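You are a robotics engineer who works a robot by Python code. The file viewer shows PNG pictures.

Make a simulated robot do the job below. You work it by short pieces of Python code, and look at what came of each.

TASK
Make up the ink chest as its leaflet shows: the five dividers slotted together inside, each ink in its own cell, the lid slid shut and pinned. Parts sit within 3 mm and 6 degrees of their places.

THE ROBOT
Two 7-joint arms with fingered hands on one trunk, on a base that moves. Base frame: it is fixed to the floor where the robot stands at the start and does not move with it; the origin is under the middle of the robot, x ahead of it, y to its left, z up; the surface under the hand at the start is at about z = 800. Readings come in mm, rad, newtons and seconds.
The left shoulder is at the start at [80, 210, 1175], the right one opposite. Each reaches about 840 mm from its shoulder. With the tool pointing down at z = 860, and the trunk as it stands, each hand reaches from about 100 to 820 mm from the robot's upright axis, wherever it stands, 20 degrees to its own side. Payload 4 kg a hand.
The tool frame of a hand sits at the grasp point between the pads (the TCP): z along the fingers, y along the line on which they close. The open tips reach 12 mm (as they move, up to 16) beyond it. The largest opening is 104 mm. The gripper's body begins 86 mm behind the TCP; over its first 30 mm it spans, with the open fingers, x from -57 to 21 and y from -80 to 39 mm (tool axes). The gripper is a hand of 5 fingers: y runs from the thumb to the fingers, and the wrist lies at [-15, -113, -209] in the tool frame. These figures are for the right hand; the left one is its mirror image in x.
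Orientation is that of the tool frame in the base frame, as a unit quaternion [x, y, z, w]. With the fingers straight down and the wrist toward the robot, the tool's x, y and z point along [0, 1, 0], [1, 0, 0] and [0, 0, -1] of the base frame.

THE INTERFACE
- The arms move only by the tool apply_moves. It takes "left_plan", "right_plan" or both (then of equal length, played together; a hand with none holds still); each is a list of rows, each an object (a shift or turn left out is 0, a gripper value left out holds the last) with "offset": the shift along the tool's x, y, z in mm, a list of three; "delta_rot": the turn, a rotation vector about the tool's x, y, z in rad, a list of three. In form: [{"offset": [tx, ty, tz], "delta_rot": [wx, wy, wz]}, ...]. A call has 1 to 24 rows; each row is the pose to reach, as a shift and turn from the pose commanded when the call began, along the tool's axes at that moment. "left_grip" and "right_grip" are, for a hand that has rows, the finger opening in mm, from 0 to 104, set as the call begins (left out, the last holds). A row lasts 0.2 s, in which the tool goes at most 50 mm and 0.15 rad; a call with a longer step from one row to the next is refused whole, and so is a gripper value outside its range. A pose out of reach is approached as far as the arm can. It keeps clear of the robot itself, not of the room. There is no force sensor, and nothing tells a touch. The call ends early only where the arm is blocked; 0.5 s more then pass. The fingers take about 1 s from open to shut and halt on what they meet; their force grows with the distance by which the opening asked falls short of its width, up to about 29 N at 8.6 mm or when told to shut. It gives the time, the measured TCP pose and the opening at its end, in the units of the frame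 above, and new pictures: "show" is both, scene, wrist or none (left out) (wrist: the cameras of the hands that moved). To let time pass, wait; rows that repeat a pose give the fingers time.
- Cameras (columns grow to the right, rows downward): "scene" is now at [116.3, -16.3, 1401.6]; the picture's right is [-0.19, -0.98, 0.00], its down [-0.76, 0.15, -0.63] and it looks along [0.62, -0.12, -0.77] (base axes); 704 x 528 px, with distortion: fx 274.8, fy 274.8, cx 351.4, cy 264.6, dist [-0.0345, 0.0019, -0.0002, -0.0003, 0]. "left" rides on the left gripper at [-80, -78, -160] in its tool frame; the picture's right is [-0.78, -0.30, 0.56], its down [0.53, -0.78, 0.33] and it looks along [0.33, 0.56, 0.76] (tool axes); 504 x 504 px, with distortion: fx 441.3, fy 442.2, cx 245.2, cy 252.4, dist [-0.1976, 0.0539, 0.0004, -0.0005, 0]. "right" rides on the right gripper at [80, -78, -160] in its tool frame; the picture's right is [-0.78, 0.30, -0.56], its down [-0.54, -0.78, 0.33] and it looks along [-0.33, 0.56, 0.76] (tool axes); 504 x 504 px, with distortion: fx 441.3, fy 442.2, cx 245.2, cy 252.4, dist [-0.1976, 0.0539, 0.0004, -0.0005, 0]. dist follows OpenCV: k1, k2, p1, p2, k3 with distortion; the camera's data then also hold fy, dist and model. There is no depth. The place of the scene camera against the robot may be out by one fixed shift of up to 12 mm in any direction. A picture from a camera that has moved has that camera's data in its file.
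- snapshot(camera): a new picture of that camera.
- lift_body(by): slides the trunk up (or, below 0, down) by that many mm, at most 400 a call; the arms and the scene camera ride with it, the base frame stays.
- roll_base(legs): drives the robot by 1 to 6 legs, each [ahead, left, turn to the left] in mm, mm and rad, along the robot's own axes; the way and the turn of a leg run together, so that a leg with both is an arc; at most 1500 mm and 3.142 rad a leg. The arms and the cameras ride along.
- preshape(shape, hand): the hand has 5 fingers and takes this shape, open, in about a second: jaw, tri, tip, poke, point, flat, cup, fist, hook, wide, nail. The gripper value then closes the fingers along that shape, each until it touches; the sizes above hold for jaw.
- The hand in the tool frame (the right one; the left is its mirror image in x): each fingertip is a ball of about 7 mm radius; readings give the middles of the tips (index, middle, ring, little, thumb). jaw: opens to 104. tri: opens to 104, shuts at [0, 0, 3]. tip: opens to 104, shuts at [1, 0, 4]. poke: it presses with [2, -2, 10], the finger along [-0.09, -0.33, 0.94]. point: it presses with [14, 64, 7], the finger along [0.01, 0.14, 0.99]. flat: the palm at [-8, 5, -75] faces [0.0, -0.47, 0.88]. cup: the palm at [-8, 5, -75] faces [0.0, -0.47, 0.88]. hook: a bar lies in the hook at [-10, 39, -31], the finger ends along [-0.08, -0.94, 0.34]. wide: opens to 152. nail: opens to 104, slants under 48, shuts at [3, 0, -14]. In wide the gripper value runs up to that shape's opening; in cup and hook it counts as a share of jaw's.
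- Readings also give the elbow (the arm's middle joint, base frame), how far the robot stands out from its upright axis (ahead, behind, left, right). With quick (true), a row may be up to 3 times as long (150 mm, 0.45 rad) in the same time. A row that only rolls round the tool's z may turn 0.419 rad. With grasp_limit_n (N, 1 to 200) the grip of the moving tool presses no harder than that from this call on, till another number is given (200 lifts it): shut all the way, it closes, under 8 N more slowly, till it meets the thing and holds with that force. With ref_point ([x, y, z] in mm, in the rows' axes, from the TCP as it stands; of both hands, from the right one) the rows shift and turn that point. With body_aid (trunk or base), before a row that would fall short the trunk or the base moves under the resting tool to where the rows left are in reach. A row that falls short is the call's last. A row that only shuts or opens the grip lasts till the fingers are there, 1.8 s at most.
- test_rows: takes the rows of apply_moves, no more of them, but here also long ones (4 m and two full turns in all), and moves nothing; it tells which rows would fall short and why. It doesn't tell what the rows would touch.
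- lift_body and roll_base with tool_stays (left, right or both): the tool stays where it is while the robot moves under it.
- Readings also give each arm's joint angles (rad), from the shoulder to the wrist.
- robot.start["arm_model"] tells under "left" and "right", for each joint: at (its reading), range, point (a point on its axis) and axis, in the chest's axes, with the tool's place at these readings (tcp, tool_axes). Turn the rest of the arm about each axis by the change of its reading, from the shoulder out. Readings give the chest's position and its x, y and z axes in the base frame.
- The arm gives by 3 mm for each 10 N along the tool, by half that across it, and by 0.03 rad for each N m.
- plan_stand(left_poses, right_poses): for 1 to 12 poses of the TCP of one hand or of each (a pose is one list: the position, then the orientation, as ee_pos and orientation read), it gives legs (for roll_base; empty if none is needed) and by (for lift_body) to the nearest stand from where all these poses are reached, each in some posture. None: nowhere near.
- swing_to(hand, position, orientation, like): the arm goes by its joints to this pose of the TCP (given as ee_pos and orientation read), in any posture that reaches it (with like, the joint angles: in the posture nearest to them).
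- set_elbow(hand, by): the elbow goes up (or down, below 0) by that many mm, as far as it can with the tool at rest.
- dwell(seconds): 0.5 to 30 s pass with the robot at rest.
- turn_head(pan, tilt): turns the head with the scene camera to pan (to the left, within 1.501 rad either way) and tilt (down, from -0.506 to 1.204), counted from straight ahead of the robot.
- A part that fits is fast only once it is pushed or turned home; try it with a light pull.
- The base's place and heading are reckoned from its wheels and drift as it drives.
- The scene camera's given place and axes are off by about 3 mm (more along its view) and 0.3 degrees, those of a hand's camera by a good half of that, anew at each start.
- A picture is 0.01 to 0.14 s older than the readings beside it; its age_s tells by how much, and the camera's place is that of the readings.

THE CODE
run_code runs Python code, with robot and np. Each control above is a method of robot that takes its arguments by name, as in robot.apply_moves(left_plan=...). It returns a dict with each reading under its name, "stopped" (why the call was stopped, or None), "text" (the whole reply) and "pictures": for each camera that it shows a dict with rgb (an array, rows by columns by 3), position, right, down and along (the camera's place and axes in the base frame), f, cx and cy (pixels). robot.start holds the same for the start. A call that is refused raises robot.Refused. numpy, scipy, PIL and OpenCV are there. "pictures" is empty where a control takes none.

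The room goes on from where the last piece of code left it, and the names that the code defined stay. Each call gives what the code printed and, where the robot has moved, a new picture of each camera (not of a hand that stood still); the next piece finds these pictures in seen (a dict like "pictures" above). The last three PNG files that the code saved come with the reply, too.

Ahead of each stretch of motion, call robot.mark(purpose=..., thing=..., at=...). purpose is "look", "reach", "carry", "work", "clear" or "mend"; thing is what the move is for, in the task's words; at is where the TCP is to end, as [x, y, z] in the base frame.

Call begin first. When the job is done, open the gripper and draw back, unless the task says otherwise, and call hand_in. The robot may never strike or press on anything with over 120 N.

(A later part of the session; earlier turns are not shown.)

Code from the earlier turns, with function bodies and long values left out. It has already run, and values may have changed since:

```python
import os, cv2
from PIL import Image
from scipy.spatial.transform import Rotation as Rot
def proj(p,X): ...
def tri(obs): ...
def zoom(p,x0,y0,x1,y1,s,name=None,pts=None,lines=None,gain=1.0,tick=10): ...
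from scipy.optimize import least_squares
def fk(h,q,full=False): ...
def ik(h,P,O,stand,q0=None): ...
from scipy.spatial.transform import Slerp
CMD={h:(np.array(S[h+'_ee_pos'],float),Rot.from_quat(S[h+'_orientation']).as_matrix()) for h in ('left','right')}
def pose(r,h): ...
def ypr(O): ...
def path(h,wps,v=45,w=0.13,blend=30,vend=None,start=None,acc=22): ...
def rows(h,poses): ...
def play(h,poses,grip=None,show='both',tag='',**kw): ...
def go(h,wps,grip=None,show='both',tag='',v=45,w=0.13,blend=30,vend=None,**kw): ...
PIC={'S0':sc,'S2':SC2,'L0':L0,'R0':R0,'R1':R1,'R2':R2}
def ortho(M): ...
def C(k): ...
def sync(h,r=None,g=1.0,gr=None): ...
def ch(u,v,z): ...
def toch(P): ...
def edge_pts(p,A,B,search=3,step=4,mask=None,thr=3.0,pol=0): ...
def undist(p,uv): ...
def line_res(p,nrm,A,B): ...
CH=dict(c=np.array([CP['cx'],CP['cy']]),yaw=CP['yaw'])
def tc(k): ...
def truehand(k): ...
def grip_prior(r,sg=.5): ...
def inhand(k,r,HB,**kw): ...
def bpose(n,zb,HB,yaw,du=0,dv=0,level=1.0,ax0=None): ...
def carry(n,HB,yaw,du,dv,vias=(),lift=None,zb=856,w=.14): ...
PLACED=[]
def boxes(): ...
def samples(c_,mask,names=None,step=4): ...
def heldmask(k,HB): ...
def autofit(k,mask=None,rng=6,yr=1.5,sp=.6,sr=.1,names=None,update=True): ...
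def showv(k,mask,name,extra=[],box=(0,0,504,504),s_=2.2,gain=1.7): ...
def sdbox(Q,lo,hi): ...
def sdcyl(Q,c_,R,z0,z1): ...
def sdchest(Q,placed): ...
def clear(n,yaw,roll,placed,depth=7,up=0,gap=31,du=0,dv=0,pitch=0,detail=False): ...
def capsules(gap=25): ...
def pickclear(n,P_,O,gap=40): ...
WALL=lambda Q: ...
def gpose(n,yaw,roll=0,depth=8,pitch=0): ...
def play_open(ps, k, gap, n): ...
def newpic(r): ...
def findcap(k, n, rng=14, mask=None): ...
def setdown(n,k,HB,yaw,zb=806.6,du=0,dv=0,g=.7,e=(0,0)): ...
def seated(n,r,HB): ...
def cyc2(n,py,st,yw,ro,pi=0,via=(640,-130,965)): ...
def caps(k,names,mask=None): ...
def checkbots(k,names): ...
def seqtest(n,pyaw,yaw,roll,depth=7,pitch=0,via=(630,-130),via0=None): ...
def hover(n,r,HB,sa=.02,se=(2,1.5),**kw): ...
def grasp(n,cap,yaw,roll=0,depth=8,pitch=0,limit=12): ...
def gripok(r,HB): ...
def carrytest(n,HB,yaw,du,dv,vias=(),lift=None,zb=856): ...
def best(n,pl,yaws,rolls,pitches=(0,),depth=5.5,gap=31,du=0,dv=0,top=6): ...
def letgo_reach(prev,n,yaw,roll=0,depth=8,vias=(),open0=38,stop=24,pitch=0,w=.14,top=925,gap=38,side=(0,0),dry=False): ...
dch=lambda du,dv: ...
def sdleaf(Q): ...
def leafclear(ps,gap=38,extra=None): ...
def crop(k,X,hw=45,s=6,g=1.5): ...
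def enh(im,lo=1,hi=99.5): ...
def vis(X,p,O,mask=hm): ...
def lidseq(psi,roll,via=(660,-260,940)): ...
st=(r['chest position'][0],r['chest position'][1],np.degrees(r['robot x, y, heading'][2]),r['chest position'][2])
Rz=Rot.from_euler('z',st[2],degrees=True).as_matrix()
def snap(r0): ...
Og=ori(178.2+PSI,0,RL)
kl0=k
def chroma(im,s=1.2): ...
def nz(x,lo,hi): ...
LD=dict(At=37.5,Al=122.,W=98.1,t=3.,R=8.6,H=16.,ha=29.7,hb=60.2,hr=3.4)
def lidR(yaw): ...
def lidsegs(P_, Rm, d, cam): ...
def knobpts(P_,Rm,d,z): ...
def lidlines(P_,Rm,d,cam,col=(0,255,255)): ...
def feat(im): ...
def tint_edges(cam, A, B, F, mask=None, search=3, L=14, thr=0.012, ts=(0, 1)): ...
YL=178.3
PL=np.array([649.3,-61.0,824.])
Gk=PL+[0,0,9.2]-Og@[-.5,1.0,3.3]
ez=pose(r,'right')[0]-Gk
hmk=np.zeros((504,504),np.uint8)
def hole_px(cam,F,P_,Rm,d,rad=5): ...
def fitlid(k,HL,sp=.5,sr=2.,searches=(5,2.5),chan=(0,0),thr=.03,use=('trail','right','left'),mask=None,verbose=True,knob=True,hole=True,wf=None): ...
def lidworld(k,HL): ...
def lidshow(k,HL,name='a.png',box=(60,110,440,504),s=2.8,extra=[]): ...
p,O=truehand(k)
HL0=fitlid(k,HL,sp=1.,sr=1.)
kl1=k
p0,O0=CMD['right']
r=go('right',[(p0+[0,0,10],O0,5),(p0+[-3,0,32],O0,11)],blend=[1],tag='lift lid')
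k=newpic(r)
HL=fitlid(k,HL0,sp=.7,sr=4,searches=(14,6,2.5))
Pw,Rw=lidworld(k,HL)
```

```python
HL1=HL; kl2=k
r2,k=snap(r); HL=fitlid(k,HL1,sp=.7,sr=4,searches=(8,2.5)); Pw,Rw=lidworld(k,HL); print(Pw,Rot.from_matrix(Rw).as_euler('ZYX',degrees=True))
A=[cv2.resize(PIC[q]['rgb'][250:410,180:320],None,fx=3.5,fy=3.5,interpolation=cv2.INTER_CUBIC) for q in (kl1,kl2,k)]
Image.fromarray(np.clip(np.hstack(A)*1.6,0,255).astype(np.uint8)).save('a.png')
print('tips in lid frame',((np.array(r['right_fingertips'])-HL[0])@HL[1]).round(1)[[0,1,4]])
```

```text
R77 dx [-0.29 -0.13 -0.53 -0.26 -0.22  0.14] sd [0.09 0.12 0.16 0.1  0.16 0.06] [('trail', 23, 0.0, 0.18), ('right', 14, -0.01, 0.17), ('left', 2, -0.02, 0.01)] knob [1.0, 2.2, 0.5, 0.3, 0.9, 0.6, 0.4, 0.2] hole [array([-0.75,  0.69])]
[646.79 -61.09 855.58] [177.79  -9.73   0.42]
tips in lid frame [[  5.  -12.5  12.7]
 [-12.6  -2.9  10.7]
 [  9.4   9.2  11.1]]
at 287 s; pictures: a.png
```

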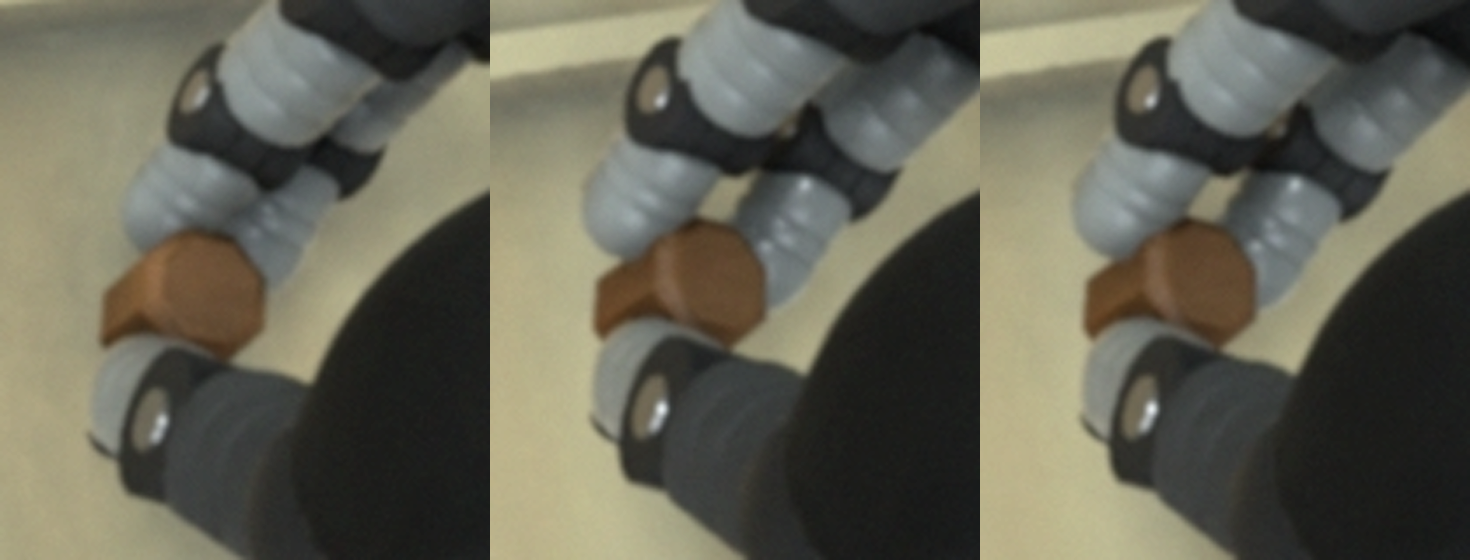

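```python
def lidpose(ul,v,z,pitch=0,roll=0,yaw=0):
    # leading edge's bottom middle at (ul,v,z); pitch>0: trailing end higher; roll>0: left side higher
    Rm=Rot.from_euler('ZYX',[CH['yaw']+yaw,-pitch,roll],degrees=True).as_matrix()
    return ch(ul,v,z)-Rm@[-LD['Al'],0,-LD['t']],Rm
def ltool(LP,HL): 
    O=LP[1]@HL[1].T; return LP[0]-O@HL[0],O
def lidoutline(HL,n=12):
    d=LD; c=np.array([[d['At'],-d['W']],[d['At'],d['W']],[-d['Al'],d['W']],[-d['Al'],-d['W']],[d['At'],-d['W']]]); Q=np.vstack([np.linspace(a,b,n) for a,b in zip(c[:-1],c[1:])])
    return HL[0]+np.c_[Q,np.full(len(Q),-3.)]@HL[1].T
def tst(ps):
    idx=np.unique(np.linspace(0,len(ps)-1,min(24,len(ps))).round().astype(int)); return robot.test_rows(right_plan=rows('right',[ps[i][:2] for i in idx]))['text'].split('\n')[0][:170]
HL=( .5*(HL[0]+HL1[0]), ortho(HL[1]+HL1[1]) )
def lidcarry(pe,ul=72,ze=899):
    LPe=lidpose(ul,2.5,ze,pe,2); y0=177.7; y1=CH['yaw']
    def LP(f,xyz,pi): return np.array(xyz,float),Rot.from_euler('ZYX',[y0+f*(y1-y0),-pi,0],degrees=True).as_matrix()
    W_=[ltool(LP(.04,(636,-72,885),5),HL),ltool(LP(.25,(605,-150,912),2),HL),ltool(LP(.5,(605,-262,922),2),HL),ltool(LP(.75,(632,-385,932),pe*.7),HL),ltool((LPe[0]+[-2,4,18],LP(.985,(0,0,0),pe)[1]),HL),ltool(LPe,HL)+(12,)]
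    return path('right',W_,v=40,w=.125,blend=[20,60,60,60,10],vend=4)
for pe in (2,4,6,8):
    ps=lidcarry(pe); Q=lidoutline(HL); X=np.array([p+Q@O.T for p,O in [x[:2] for x in ps]])
    Xc=np.array([[toch(q) for q in x] for x in X]); dch_=[sdchest(x,PLACED).min() for x in Xc]
    low=[ltool(lidpose(72,3,878,pe,2),HL),ltool(lidpose(70,-1,874,pe,0),HL),ltool(lidpose(40,0,874,pe*.6,0),HL),ltool(lidpose(0,0,874,1,0),HL),ltool(lidpose(-72,0,874,0,0),HL)]
    print(pe,len(ps),'leaflet lid %.0f hand %.0f'%(min(sdleaf(x).min() for x in X),leafclear(ps,16)),'chest',np.round(dch_[-12:]).tolist(),'minz',X[:,:,2].min(1)[:8].round(),ypr(ps[-1][1]))
    idx=np.linspace(0,len(ps)-1,16).round().astype(int); print('   ',tst([ps[i] for i in idx]+low),ik('right',*low[0],st,np.array([.5,1.2,1,.7,-1.6,-1.3,1.6]))[0].round(2))
```

```text
2 29 leaflet lid 11 hand 51 chest [37.0, 39.0, 40.0, 40.0, 39.0, 38.0, 37.0, 35.0, 33.0, 31.0, 22.0, 11.0] minz [845. 870. 878. 884. 890. 895. 900. 904.] [-135.95    3.46    5.11]
    right hand would fall short: row 15 (row 15: joint 4 at its end (1 is at the shoulder); short by 18.0 mm and 3.578 rad; another posture of the arm reaches the last pose;  [ 0.65  1.33  0.92  0.37 -1.59 -1.52  1.66]
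4 29 leaflet lid 11 hand 62 chest [36.0, 37.0, 38.0, 38.0, 38.0, 37.0, 35.0, 34.0, 32.0, 31.0, 22.0, 11.0] minz [845. 870. 878. 884. 890. 895. 900. 904.] [-136.03    2.26    6.71]
    right hand would fall short: row 15 (row 15: joint 4 at its end (1 is at the shoulder); short by 18.0 mm and 3.578 rad; another posture of the arm reaches the last pose;  [ 0.61  1.32  0.97  0.46 -1.62 -1.49  1.62]
6 29 leaflet lid 11 hand 73 chest [35.0, 36.0, 36.0, 37.0, 37.0, 36.0, 34.0, 33.0, 32.0, 31.0, 22.0, 11.0] minz [845. 870. 878. 884. 890. 895. 900. 904.] [-136.08    1.05    8.31]
    right hand would fall short: row 15 (row 15: joint 4 at its end (1 is at the shoulder); short by 18.0 mm and 3.578 rad; another posture of the arm reaches the last pose;  [ 0.58  1.31  1.02  0.54 -1.63 -1.46  1.59]
8 29 leaflet lid 11 hand 83 chest [33.0, 34.0, 35.0, 36.0, 35.0, 35.0, 33.0, 32.0, 31.0, 30.0, 22.0, 11.0] minz [845. 870. 878. 884. 890. 895. 900. 904.] [-136.09   -0.16    9.9 ]
    right hand would fall short: row 15 (row 15: joint 4 at its end (1 is at the shoulder); short by 16.0 mm and 3.595 rad; another posture of the arm reaches the last pose;  [ 0.55  1.31  1.05  0.62 -1.63 -1.43  1.56]
at 287 s; pictures: scene
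```

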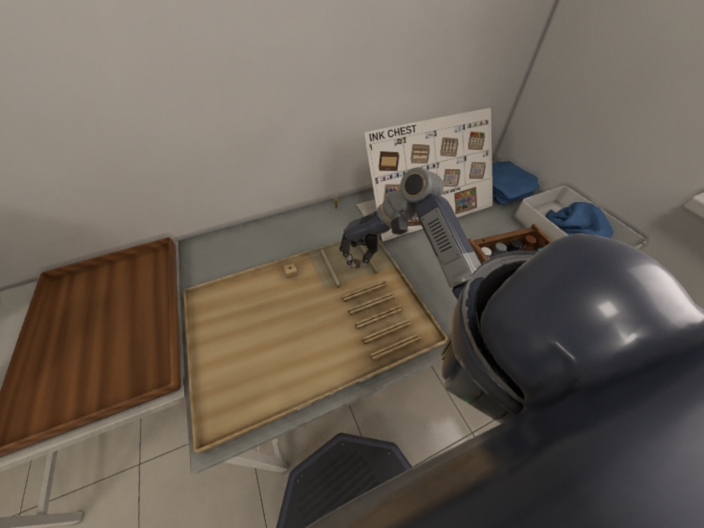

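```python
def tst(ps,n=24):
    idx=np.unique(np.linspace(0,len(ps)-1,min(n,len(ps))).round().astype(int)); R_=rows('right',[ps[i][:2] for i in idx]); pv=np.zeros(3)
    for q in R_:
        w=np.array(q['delta_rot']); a=np.linalg.norm(w)
        if a>1e-6:
            w2=w-2*np.pi*w/a
            if np.linalg.norm(w2-pv)<np.linalg.norm(w-pv): w=w2
        q['delta_rot']=w.tolist(); pv=w
    return robot.test_rows(right_plan=R_)['text'].split('\n')[0][:170]
def lidcarry(pe,ul=72,ze=899):
    LPe=lidpose(ul,2.5,ze,pe,2); y0=177.7; y1=CH['yaw']
    def LP(f,xyz,pi): return np.array(xyz,float),Rot.from_euler('ZYX',[y0+f*(y1-y0),-pi,0],degrees=True).as_matrix()
    W_=[ltool(LP(.01,(618,-58,886),5),HL),ltool(LP(.2,(590,-105,912),3),HL),ltool(LP(.5,(600,-255,922),3),HL),ltool(LP(.75,(632,-385,934),pe*.8),HL),ltool((LPe[0]+[-2,4,16],LP(.985,(0,0,0),pe)[1]),HL),ltool(LPe,HL)+(12,)]
    return path('right',W_,v=36,w=.125,blend=[20,50,60,60,10],vend=4)
for pe in (4,6):
    ps=lidcarry(pe); Q=lidoutline(HL); X=np.array([p+Q@O.T for p,O in [x[:2] for x in ps]])
    print(pe,len(ps),'leaflet',[int(sdleaf(x).min()) for x in X],'hand %.0f'%leafclear(ps,16))
    low=[ltool(lidpose(72,3,878,pe,2),HL),ltool(lidpose(70,-1,874,pe,0),HL),ltool(lidpose(40,0,874,pe*.6,0),HL),ltool(lidpose(0,0,874,1,0),HL),ltool(lidpose(-72,0,874,0,0),HL)]
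    idx=np.linspace(0,len(ps)-1,18).round().astype(int); print('   ',tst([ps[i] for i in idx]+low))
print(np.round([np.linalg.norm(b[0]-a[0]) for a,b in zip(ps[:-1],ps[1:])]), np.round([Rot.from_matrix(a[1].T@b[1]).magnitude() for a,b in zip(ps[:-1],ps[1:])],2))
q0=np.array(r['right_joint angles']); out=[]
for (p_,O_),x in zip([y[:2] for y in ps],X):
    q0,e,m=ik('right',p_,O_,st,q0); pts=np.array(fk('right',q0,True)[2])@Rz.T+[st[0],st[1],st[3]]; seg=np.vstack([np.linspace(pts[1],pts[3],10),np.linspace(pts[3],pts[5],10)])
    out.append(int(np.linalg.norm(seg[:,None]-x[None],axis=2).min()))
print('arm axis to lid',out,r['right_elbow'])
```

```text
4 29 leaflet [21, 39, 56, 68, 74, 73, 65, 45, 40, 45, 51, 59, 69, 79, 78, 73, 69, 66, 64, 63, 62, 64, 66, 68, 71, 74, 72, 63, 55] hand 62
    every row is in reach
6 29 leaflet [21, 39, 56, 68, 74, 73, 65, 45, 40, 45, 51, 59, 69, 79, 78, 73, 69, 66, 65, 64, 63, 65, 67, 70, 73, 77, 75, 66, 59] hand 73
    every row is in reach
[26. 11. 12. 12. 11. 13. 18. 19. 19. 19. 19. 19. 19. 20. 20. 21. 21. 21. 21. 20. 15. 15. 15. 15. 15. 14.  9. 10.] [0.08 0.12 0.12 0.12 0.12 0.12 0.12 0.12 0.12 0.12 0.12 0.12 0.12 0.12 0.12 0.12 0.12 0.12 0.12 0.12 0.12 0.12 0.12 0.12 0.12 0.12 0.06 0.04]
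arm axis to lid [200, 194, 180, 167, 158, 152, 147, 144, 143, 143, 143, 143, 144, 145, 149, 159, 177, 197, 210, 211, 211, 211, 211, 212, 212, 213, 213, 213, 213] [349.5, -188.2, 931.7]
at 287 s; pictures: scene
```

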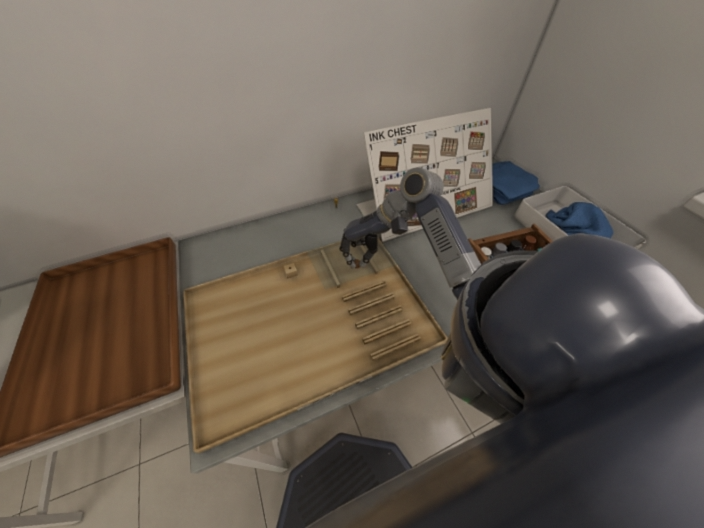

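```python
ps=lidcarry(5); p0,O0=CMD['right']
ps=[(p0*.65+ps[0][0]*.35,Slerp([0,1],Rot.from_matrix([O0,ps[0][1]]))(.35).as_matrix())]+[x[:2] for x in ps]
robot.mark(purpose='carry',thing='lid',at=ps[-1][0].tolist())
r=play('right',ps[:7],tag='carry lid 1'); k=newpic(r); print(r['right_fingertips'])
HLn=fitlid(k,HL,sp=.7,sr=3,searches=(8,2.5)); lidshow(k,HLn,'b.png'); kl3=k
dR=np.degrees(Rot.from_matrix(HL[1].T@HLn[1]).magnitude()); print('turned in hand %.2f'%dR)
rest=ps[7:]
if dR<1.5:
    r=play('right',rest,tag='carry lid 2'); k=newpic(r); print(r['right_fingertips'],r['right_joint angles'],r['right_elbow']); HL=HLn
    lidshow(k,HL,'a.png',box=(0,60,504,504),s=2.2)
```

```text
t=288.3 right pos [594.3 -98.5 922.6] ypr [17.56  4.7   7.57] err [0.36 1.06 1.31] gap 8.6 stopped None
[[12.8, 6.1, 1.7], [-10.2, 12.0, 4.2], [-25.2, -5.8, -64.3], [-36.6, -5.3, -69.9], [3.3, -9.9, 1.0]]
R78 dx [ 0.06 -1.33  0.25 -0.28 -4.73 -8.68] sd [0.17 0.13 0.37 0.18 0.24 0.11] [('trail', 23, 0.08, 0.21), ('right', 8, 0.06, 0.27)] knob [0.4, 1.5, 1.4, 0.1, 1.4, 0.9, 0.1, 0.8] hole [array([-1.02,  0.64])]
turned in hand 9.88
at 288 s; pictures: scene, right, b.png
```

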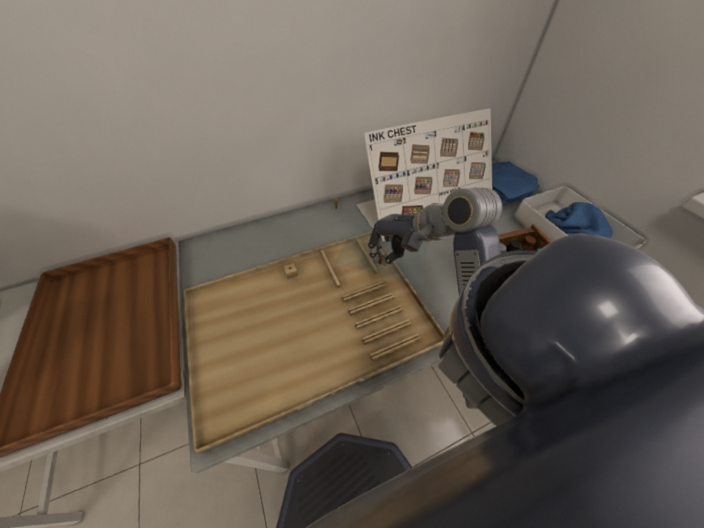

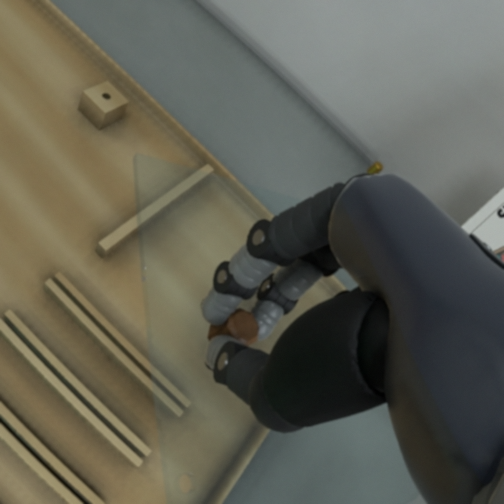

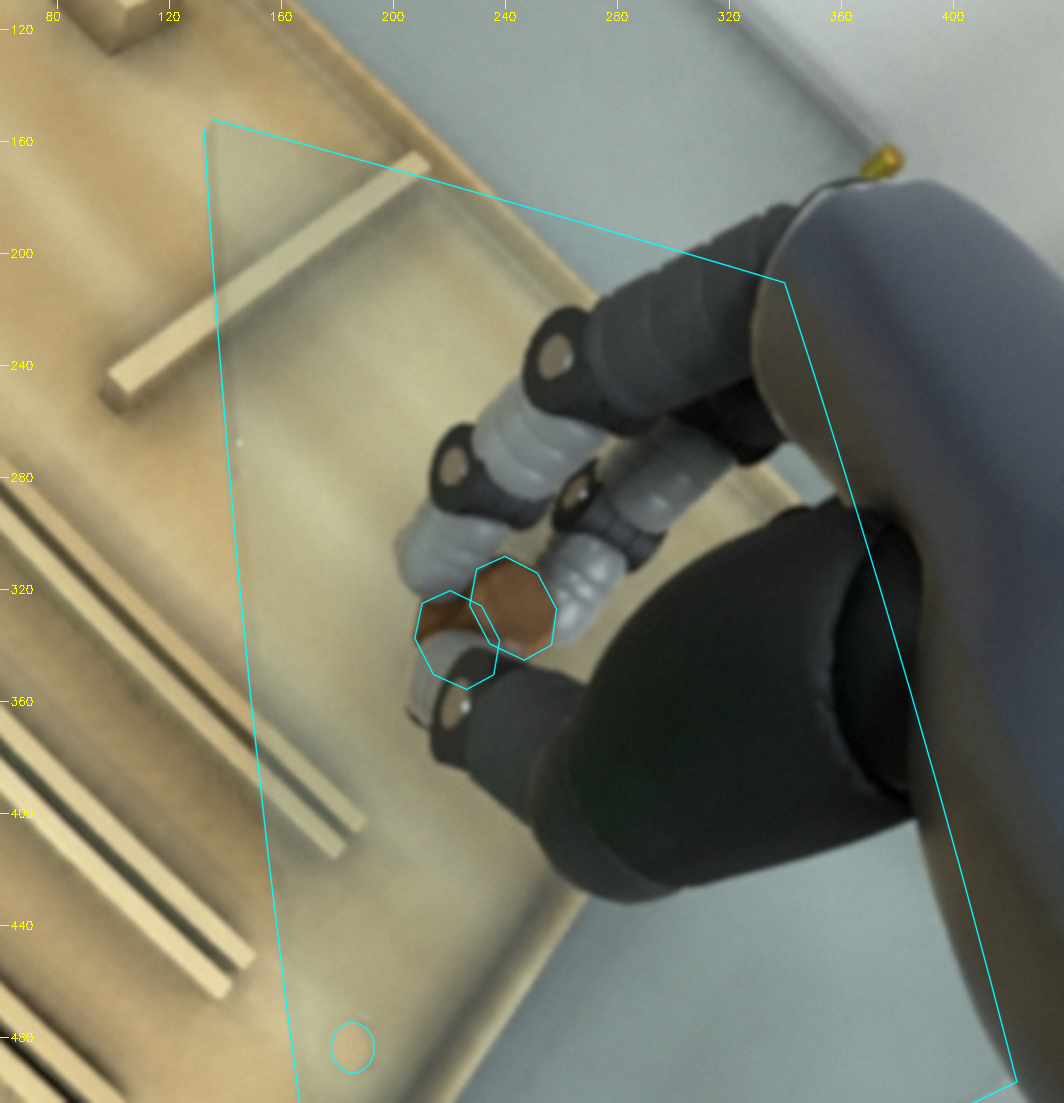

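```python
HL3=HLn
r2,k=snap(r); HL4=fitlid(k,HL3,sp=.7,sr=3,searches=(6,2.5))
for q,h,rr in ((kl1,HL0,[[5.7,10.9,3.4],[-6.1,11.7,3.0],[-0.9,-14.0,2.0]]),(kl2,HL1,[[9.8,9.3,3.5],[-10.2,12.0,4.2],[0.3,-10.8,2.1]]),(kl3,HL3,[[12.8,6.1,1.7],[-10.2,12,4.2],[3.3,-9.9,1.]]),(k,HL4,[[12.8,6.1,1.7],[-10.2,12,4.2],[3.3,-9.9,1.]])):
    T_=(np.array(rr)-h[0])@h[1]; print(q,'knob@11',(h[0]+h[1]@[0,0,11]).round(1),'r',np.hypot(T_[:,0],T_[:,1]).round(1),'ang',np.degrees(np.arctan2(T_[:,1],T_[:,0])).round(),'h',T_[:,2].round(1),'world',Rot.from_matrix(lidworld(q,h)[1]).as_euler('ZYX',degrees=True).round(1))
A=[cv2.resize(PIC[q]['rgb'][250:410,180:320],None,fx=3.5,fy=3.5,interpolation=cv2.INTER_CUBIC) for q in (kl2,kl3,k)]
Image.fromarray(np.clip(np.hstack(A)*1.6,0,255).astype(np.uint8)).save('a.png'); print(r['text'])
```

```text
R79 dx [ 0.05 -0.    0.05  0.07 -0.01 -0.01] sd [0.17 0.12 0.33 0.16 0.25 0.11] [('trail', 23, 0.07, 0.17), ('right', 10, -0.0, 0.38)] knob [0.7, 1.5, 0.6, 0.1, 0.9, 0.8, 0.2, 1.3] hole [array([-1.01,  0.22])]
R75 knob@11 [-0.8  0.1  3.2] r [12.5 12.8 14.1] ang [ -98. -152.   54.] h [12.3 10.2 12.1] world [178.3   0.2   0.5]
R76 knob@11 [-1.6  1.9  2.9] r [13.5 13.3 12.9] ang [ -69. -167.   45.] h [12.2 10.1 10.6] world [177.7  -9.5   0.7]
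R78 knob@11 [-0.8  3.1  3.1] r [13.9 13.  13.8] ang [ -39. -164.   45.] h [13.  11.2 11.2] world [136.1  -8.    0.2]
R79 knob@11 [-0.8  3.1  3.1] r [13.8 13.  13.8] ang [ -39. -164.   45.] h [13.  11.1 11.2] world [136.   -8.    0.2]
time: 288.3
left_ee_pos: [457.3, 576.8, 1142.3]
left_orientation: [0.573, 0.82, 0.0, -0.001]
left_finger_gap: 103.8
left_shape: jaw
left_fingertips: [[-5.8, 57.9, 2.8], [11.3, 60.0, 4.0], [27.5, 59.6, 0.7], [43.2, 57.3, -18.5], [0.1, -58.2, 2.1]]
left_joint angles: [1.55, 1.644, -0.784, 2.03, 1.587, -1.735, 0.653]
left_elbow: [139.1, 682.6, 1178.4]
right_ee_pos: [594.3, -98.5, 922.6]
right_orientation: [0.587, 0.806, 0.072, -0.029]
right_finger_gap: 8.6
right_shape: tri
right_fingertips: [[12.8, 6.1, 1.7], [-10.2, 12.0, 4.2], [-25.2, -5.8, -64.3], [-36.6, -5.3, -69.9], [3.3, -9.9, 1.0]]
right_joint angles: [1.52, 0.452, -0.831, 2.091, 0.915, -1.721, -0.274]
right_elbow: [283.8, -141.7, 895.2]
right joints allow a turn about the tool's z of: [1.047, -3.316]
trunk travel left (down, up): [-546.0, 294.0]
robot x, y, heading: [156.0, 171.9, 0.177]
stands out: [443.0, 270.0, 575.0, 448.0]
chest position: [156.9, 170.3, 1170.9]
chest axes: [[0.984, 0.178, -0.0014], [-0.178, 0.984, -0.0003], [0.0013, 0.0005, 1.0]]
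head pan, tilt: [-0.621, 0.881]
at 288 s; pictures: a.png
```

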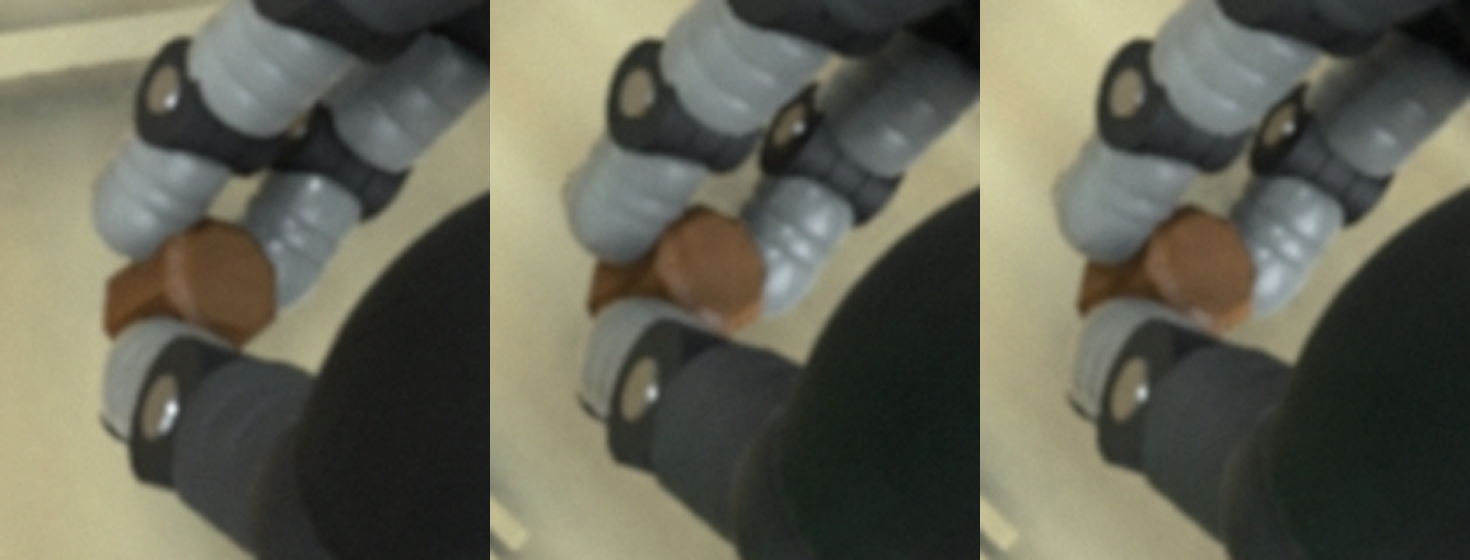

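```python
HL=(.5*(HL3[0]+HL4[0]),ortho(HL3[1]+HL4[1]))
Pw,Rw=lidworld(k,HL); print(Pw)
LPd=(np.array([600,-100,852.]),Rot.from_euler('ZYX',[134,-4,0],degrees=True).as_matrix())
ps=path('right',[ltool(LPd,HL)+(10,)],vend=4); Q=lidoutline(HL); X=np.array([p+Q@O.T for p,O in [x[:2] for x in ps]])
print(len(ps),tst(ps),[int(sdleaf(x).min()) for x in X],X[:,:,2].min(1).round(),ypr(ps[-1][1]))
robot.mark(purpose='mend',thing='lid',at=ps[-1][0].tolist())
r=play('right',ps,tag='dip lid'); k=newpic(r); print(r['right_fingertips'])
HL5=fitlid(k,HL,sp=.7,sr=3,searches=(8,2.5)); lidshow(k,HL5,'b.png'); kl5=k
def tipsrep(r,h,q):
    T_=(np.array(r['right_fingertips'])[[0,1,4]]-h[0])@h[1]; print(q,'knob@11',(h[0]+h[1]@[0,0,11]).round(1),'r',np.hypot(T_[:,0],T_[:,1]).round(1),'ang',np.degrees(np.arctan2(T_[:,1],T_[:,0])).round(),'h',T_[:,2].round(1),'world',lidworld(q,h)[0].round(1),Rot.from_matrix(lidworld(q,h)[1]).as_euler('ZYX',degrees=True).round(1))
tipsrep(r,HL5,k)
def fing(qs,name='a.png'):
    A=[cv2.resize(PIC[q]['rgb'][250:410,180:320],None,fx=3.5,fy=3.5,interpolation=cv2.INTER_CUBIC) for q in qs]
    Image.fromarray(np.clip(np.hstack(A)*1.6,0,255).astype(np.uint8)).save(name)
fing((kl2,kl3,k))
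```

```text
[596.47 -96.83 908.77]
6 every row is in reach [62, 57, 53, 49, 44, 41] [879. 871. 863. 855. 848. 840.] [15.76  6.71  4.12]
t=290.0 right pos [ 596.9 -100.   865.5] ypr [15.65  6.7   4.08] err [-0.16  0.94 -0.26] gap 9.1 stopped None
[[6.8, -1.0, -1.4], [-9.0, 20.1, 5.7], [-25.2, -5.8, -64.3], [-36.6, -5.3, -69.9], [-3.3, -5.2, -1.5]]
R80 dx [-0.44  0.68  0.09  1.35 10.06 13.25] sd [0.6  0.44 0.69 0.63 2.38 1.7 ] [('right', 10, -0.02, 1.65)] knob [0.4] hole []
R80 knob@11 [-1.5  2.7  3. ] r [ 8.5 18.9  8.6] ang [ -13. -154.   65.] h [16.4  8.2 14.5] world [ 601.  -101.3  851.8] [147.3   5.9   1.6]
at 290 s; pictures: scene, right, b.png, a.png
```

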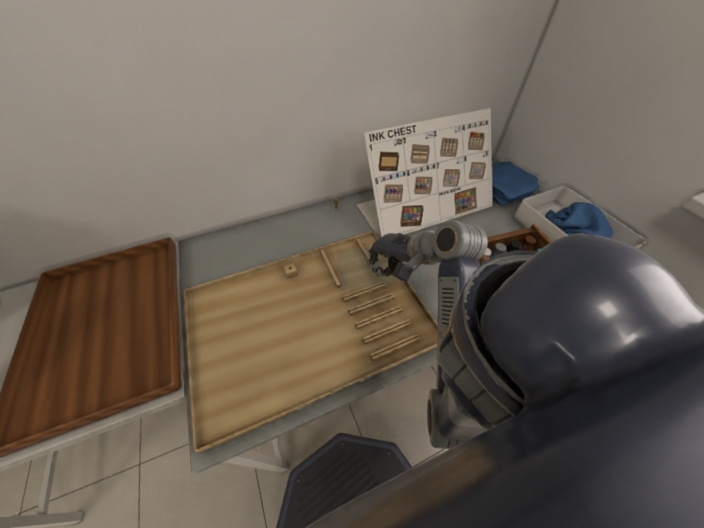

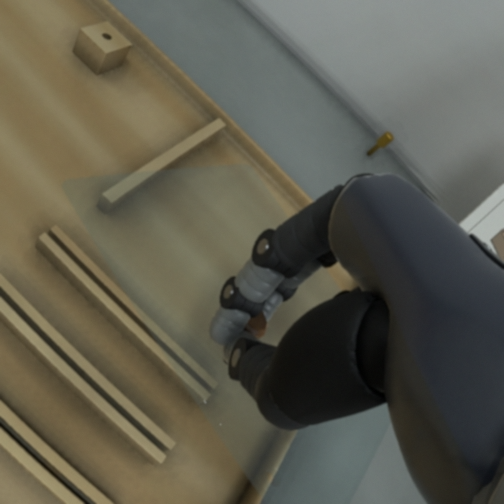

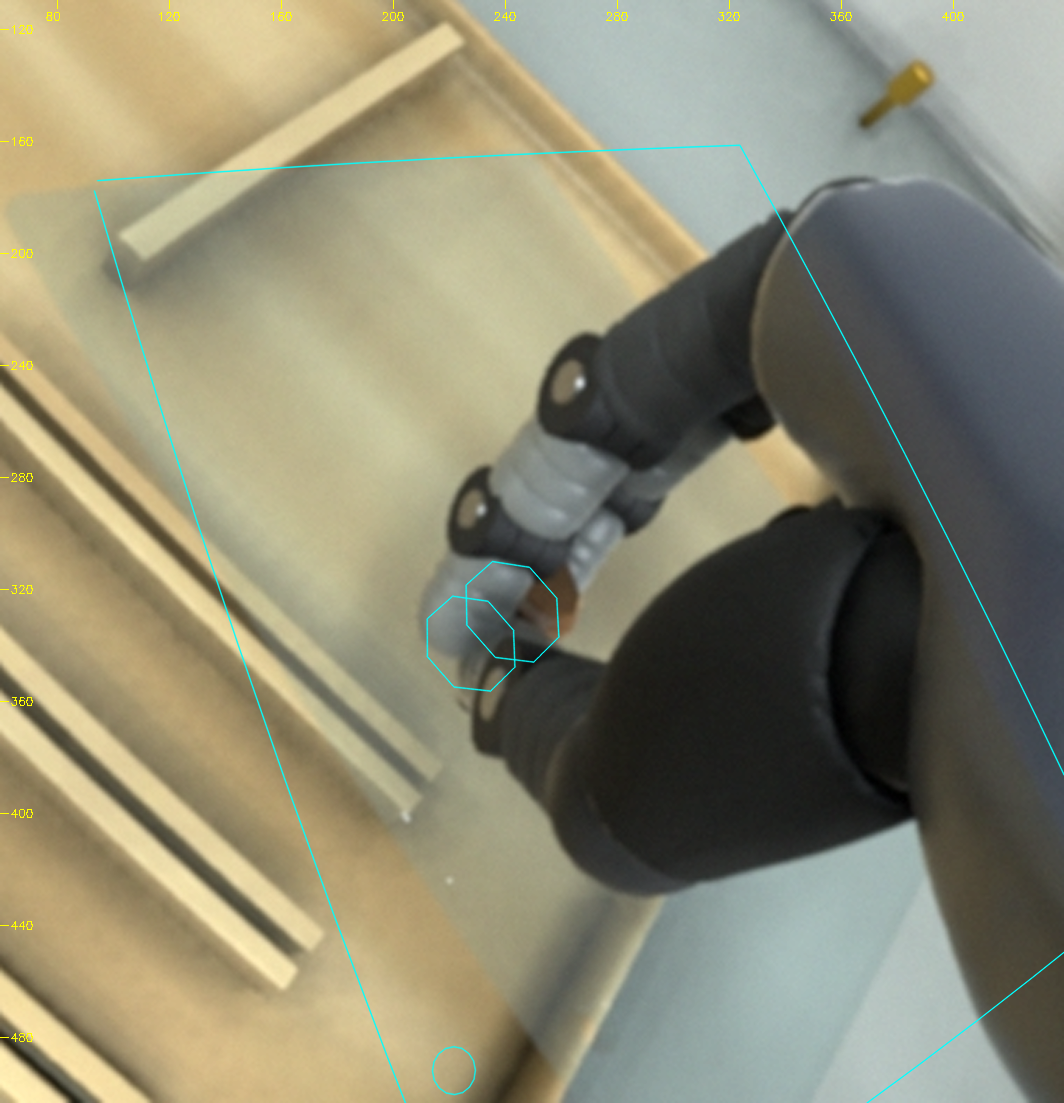

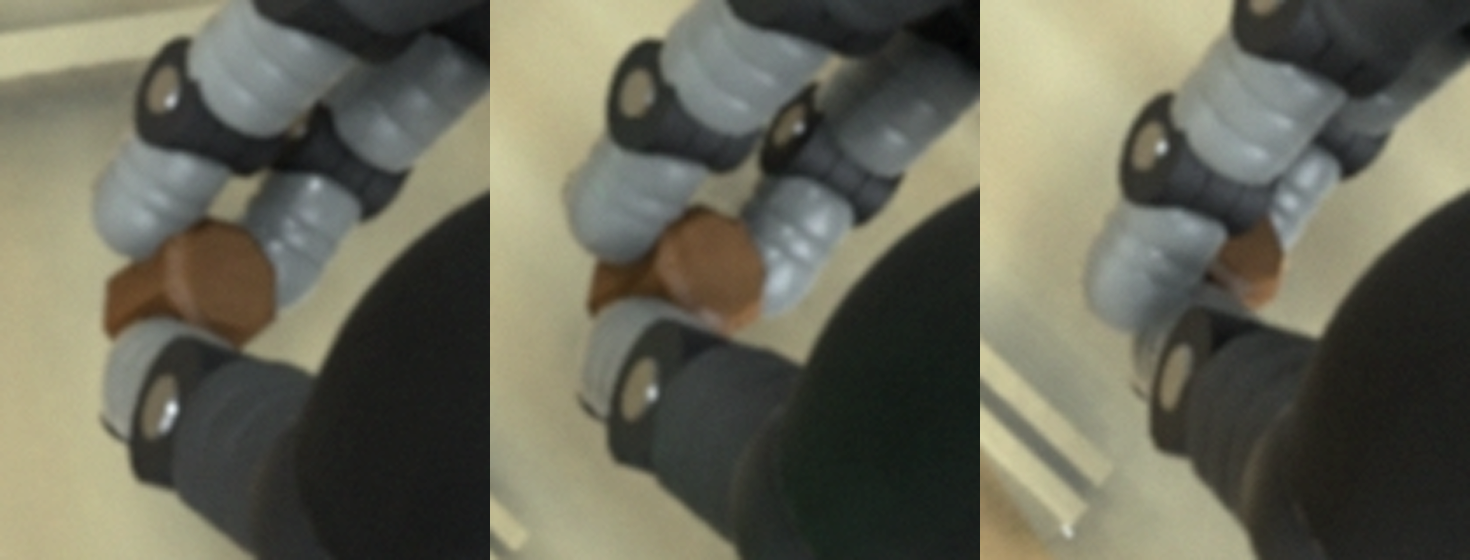

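```python
r2,k=snap(r)
a,b,l=chroma(PIC[k]['rgb'])
im=PIC[k]['rgb']; Image.fromarray(cv2.resize(np.hstack([np.clip(im*1.5,0,255).astype(np.uint8),np.dstack([nz(a,-.15,.2)]*3)]),None,fx=1.6,fy=1.6,interpolation=cv2.INTER_CUBIC)).save('a.png')
cs=C('S'+k[1:]); zoom(cs,310,220,450,340,8,'b.png',gain=1.5)
fing((kl3,kl5,k),'c.png')
```

```text
at 290 s; pictures: a.png, b.png, c.png
```

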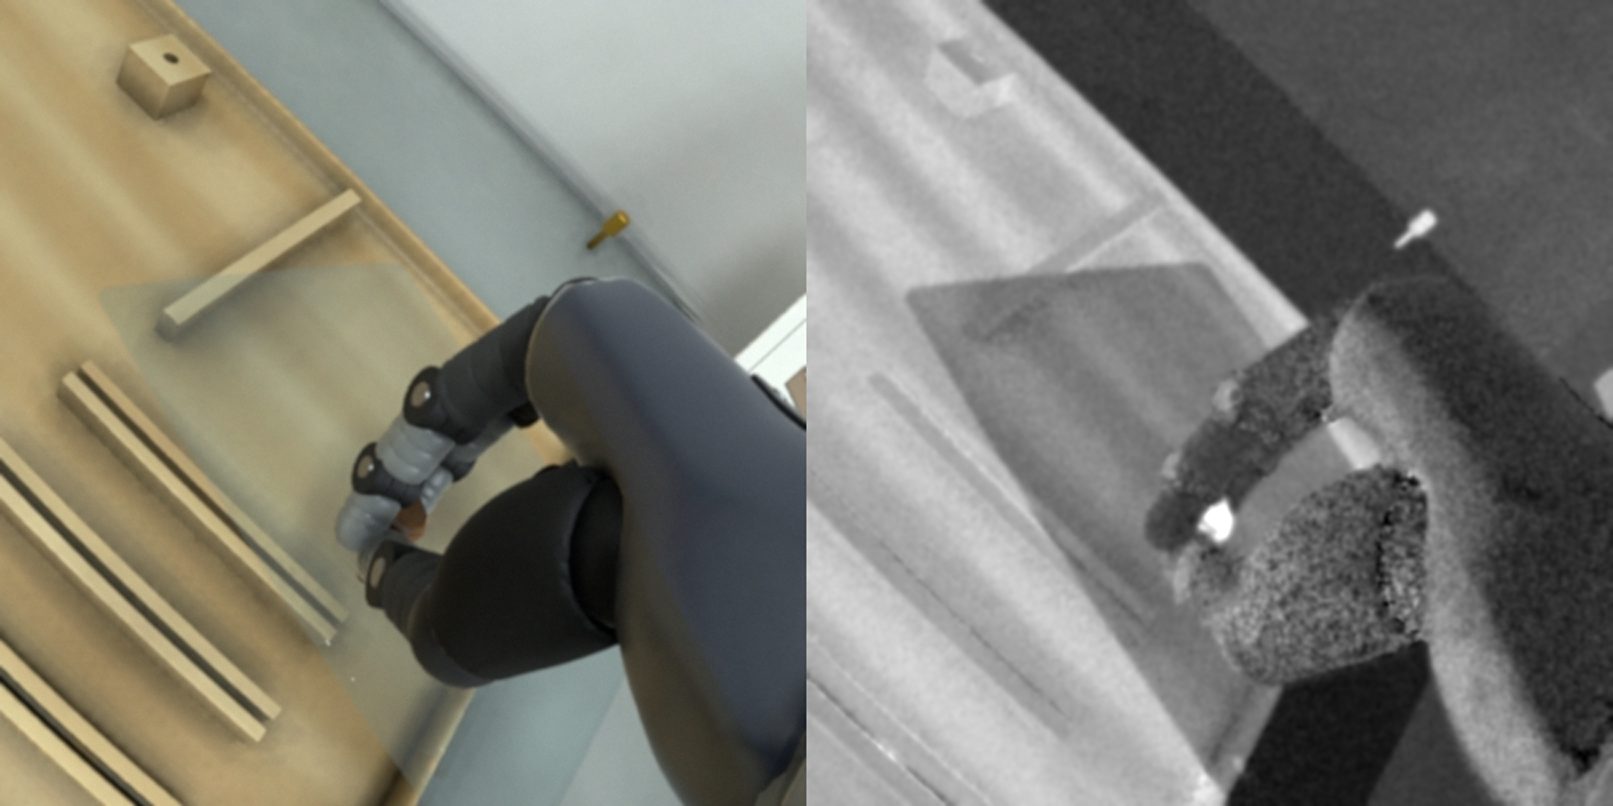

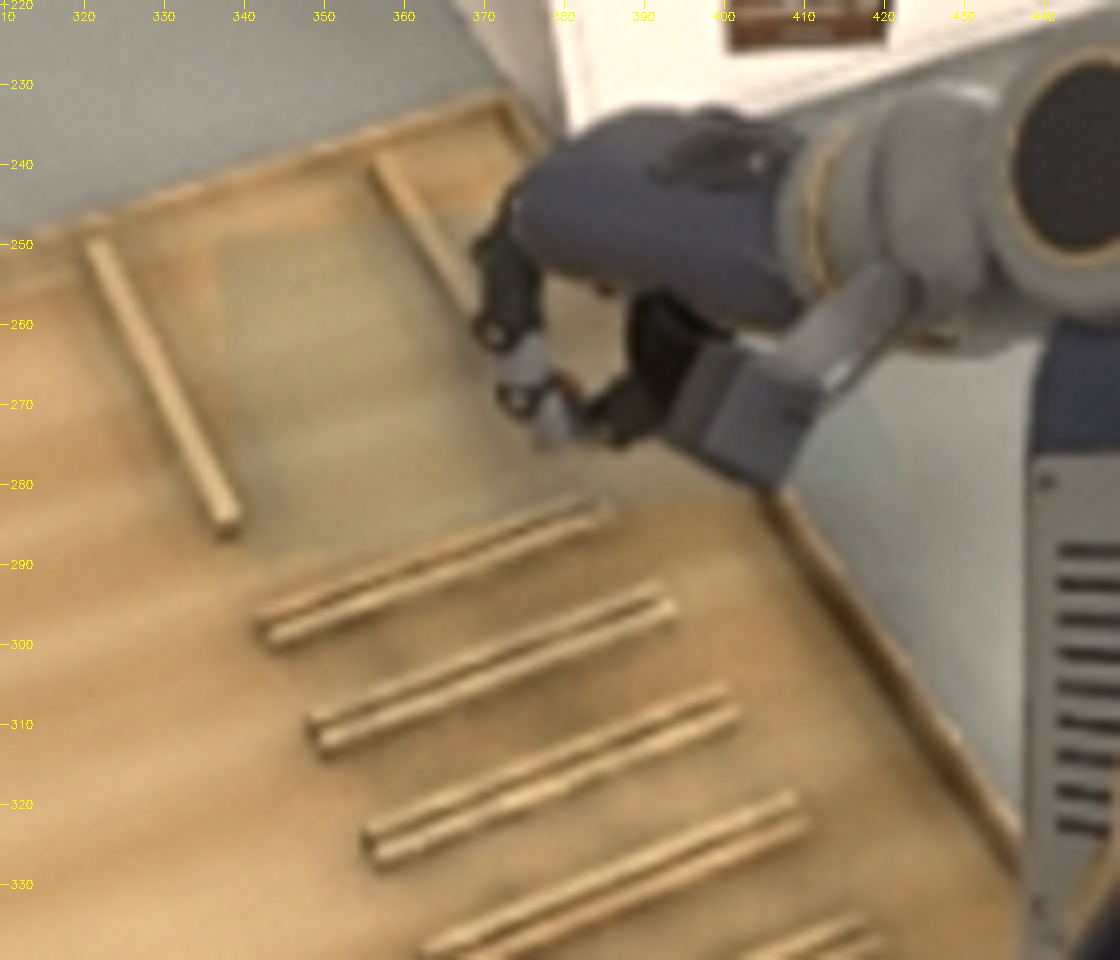

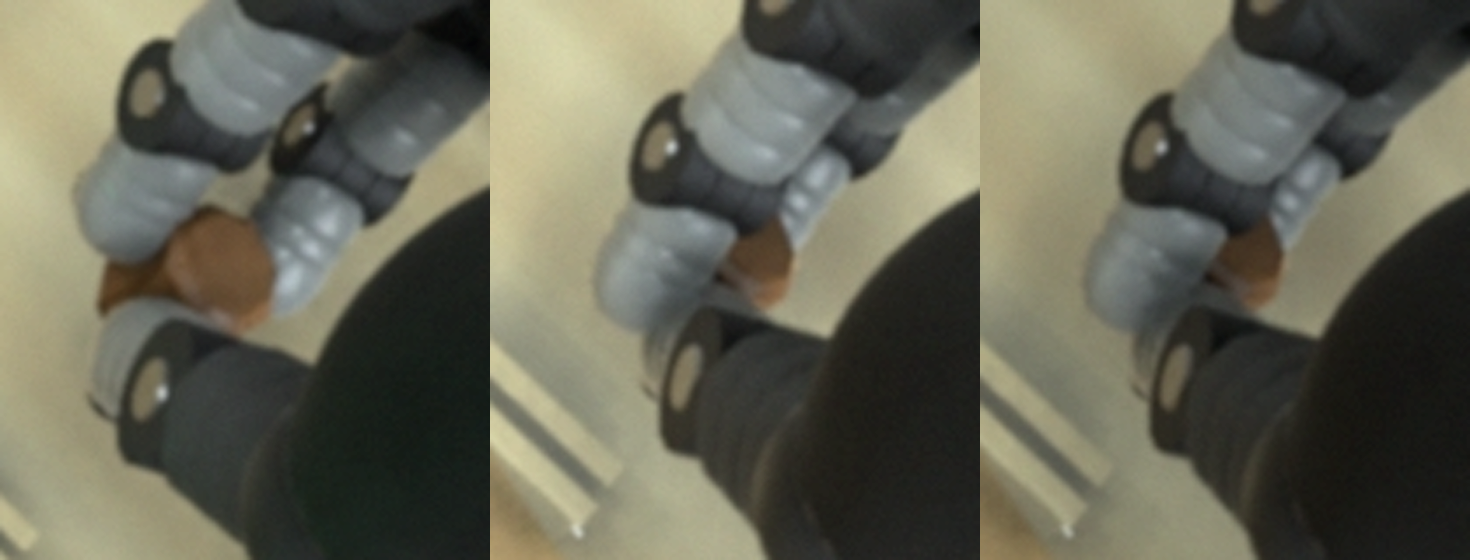

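```python
kl6=k; cam=tc(k); cs=C('S'+k[1:]); p,O=truehand(k)
def unl(x):
    Rm=O.T@Rot.from_euler('ZYX',x[3:],degrees=True).as_matrix(); return x[:3]-Rm@[0,0,11],Rm
def f(x):
    P_,Rm=unl(x); d=LD
    c1=P_+Rm@[d['At'],-d['W'],0]; c2=P_+Rm@[-d['Al'],-d['W'],0]; S=lidsegs(P_,Rm,d,cam)
    return np.r_[proj(cam,c1)-[62.5,181.5],proj(cam,c2)-[251,164.5],line_res(cam,undist(cam,np.array([[258,501.]])),*S['trail']),line_res(cam,undist(cam,np.array([[285,206.],[347,290]])),*S['lead']),(x[:3]-[-6.2,7.5,2.1])/1.0]
o=least_squares(f,[-6,7.5,2,165,-15,0]); print(o.x,o.fun.round(1)); HL6=unl(o.x)
HL6=fitlid(k,HL6,sp=1,sr=3,searches=(4,2.5),use=('trail','right','lead'),knob=False,hole=False); tipsrep(r,HL6,k)
Pw,Rw=lidworld(k,HL6); print(np.array([Pw+Rw@[a_,b_,-3] for a_ in (LD['At'],-LD['Al']) for b_ in (-LD['W'],LD['W'])]).round(1))
lidshow(k,HL6,'a.png',box=(20,90,440,504),s=2.6); zoom(cs,310,220,450,340,8,'b.png',gain=1.5,lines=lidlines(Pw,Rw,LD,cs))
print('rack',tri([(C(k),(51,226)),(C(kl3),(57,273)),(C(kl2),(97,272)),(C(kl0),(93,265))]))
print('rail',tri([(C(k),(100,194)),(C(kl3),(97,245)),(C(kl2),(158,263))]))
```

```text
[ -3.75   6.48   2.64 160.16 -10.81   3.36] [-0.1  0.6  1.9 -0.9  1.  -0.5 -1.3  2.4 -1.   0.5]
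R81 dx [-0.52 -0.14  0.53 -0.6  -1.59  1.03] sd [0.51 0.69 0.58 0.26 0.2  0.19] [('trail', 25, -0.06, 0.47), ('right', 12, -0.01, 0.26), ('lead', 3, -0.05, 0.08)] knob [] hole []
R81 knob@11 [-3.9  7.1  2.3] r [13.9 14.3 12.9] ang [ -15. -166.   32.] h [11.7 11.9 10.7] world [ 602.6 -101.3  853.1] [161.1 -12.4   2.6]
[[ 598.3    3.7  853.9]
 [ 536.6 -182.6  862.5]
 [ 746.5  -46.9  819.3]
 [ 684.8 -233.3  827.9]]
rack (array([605.02,   2.46, 809.34]), [0.95, 1.21, 0.75, 0.6])
rail (array([640.07,  -0.47, 813.02]), [0.9, 1.69, 0.91])
at 290 s; pictures: a.png, b.png
```

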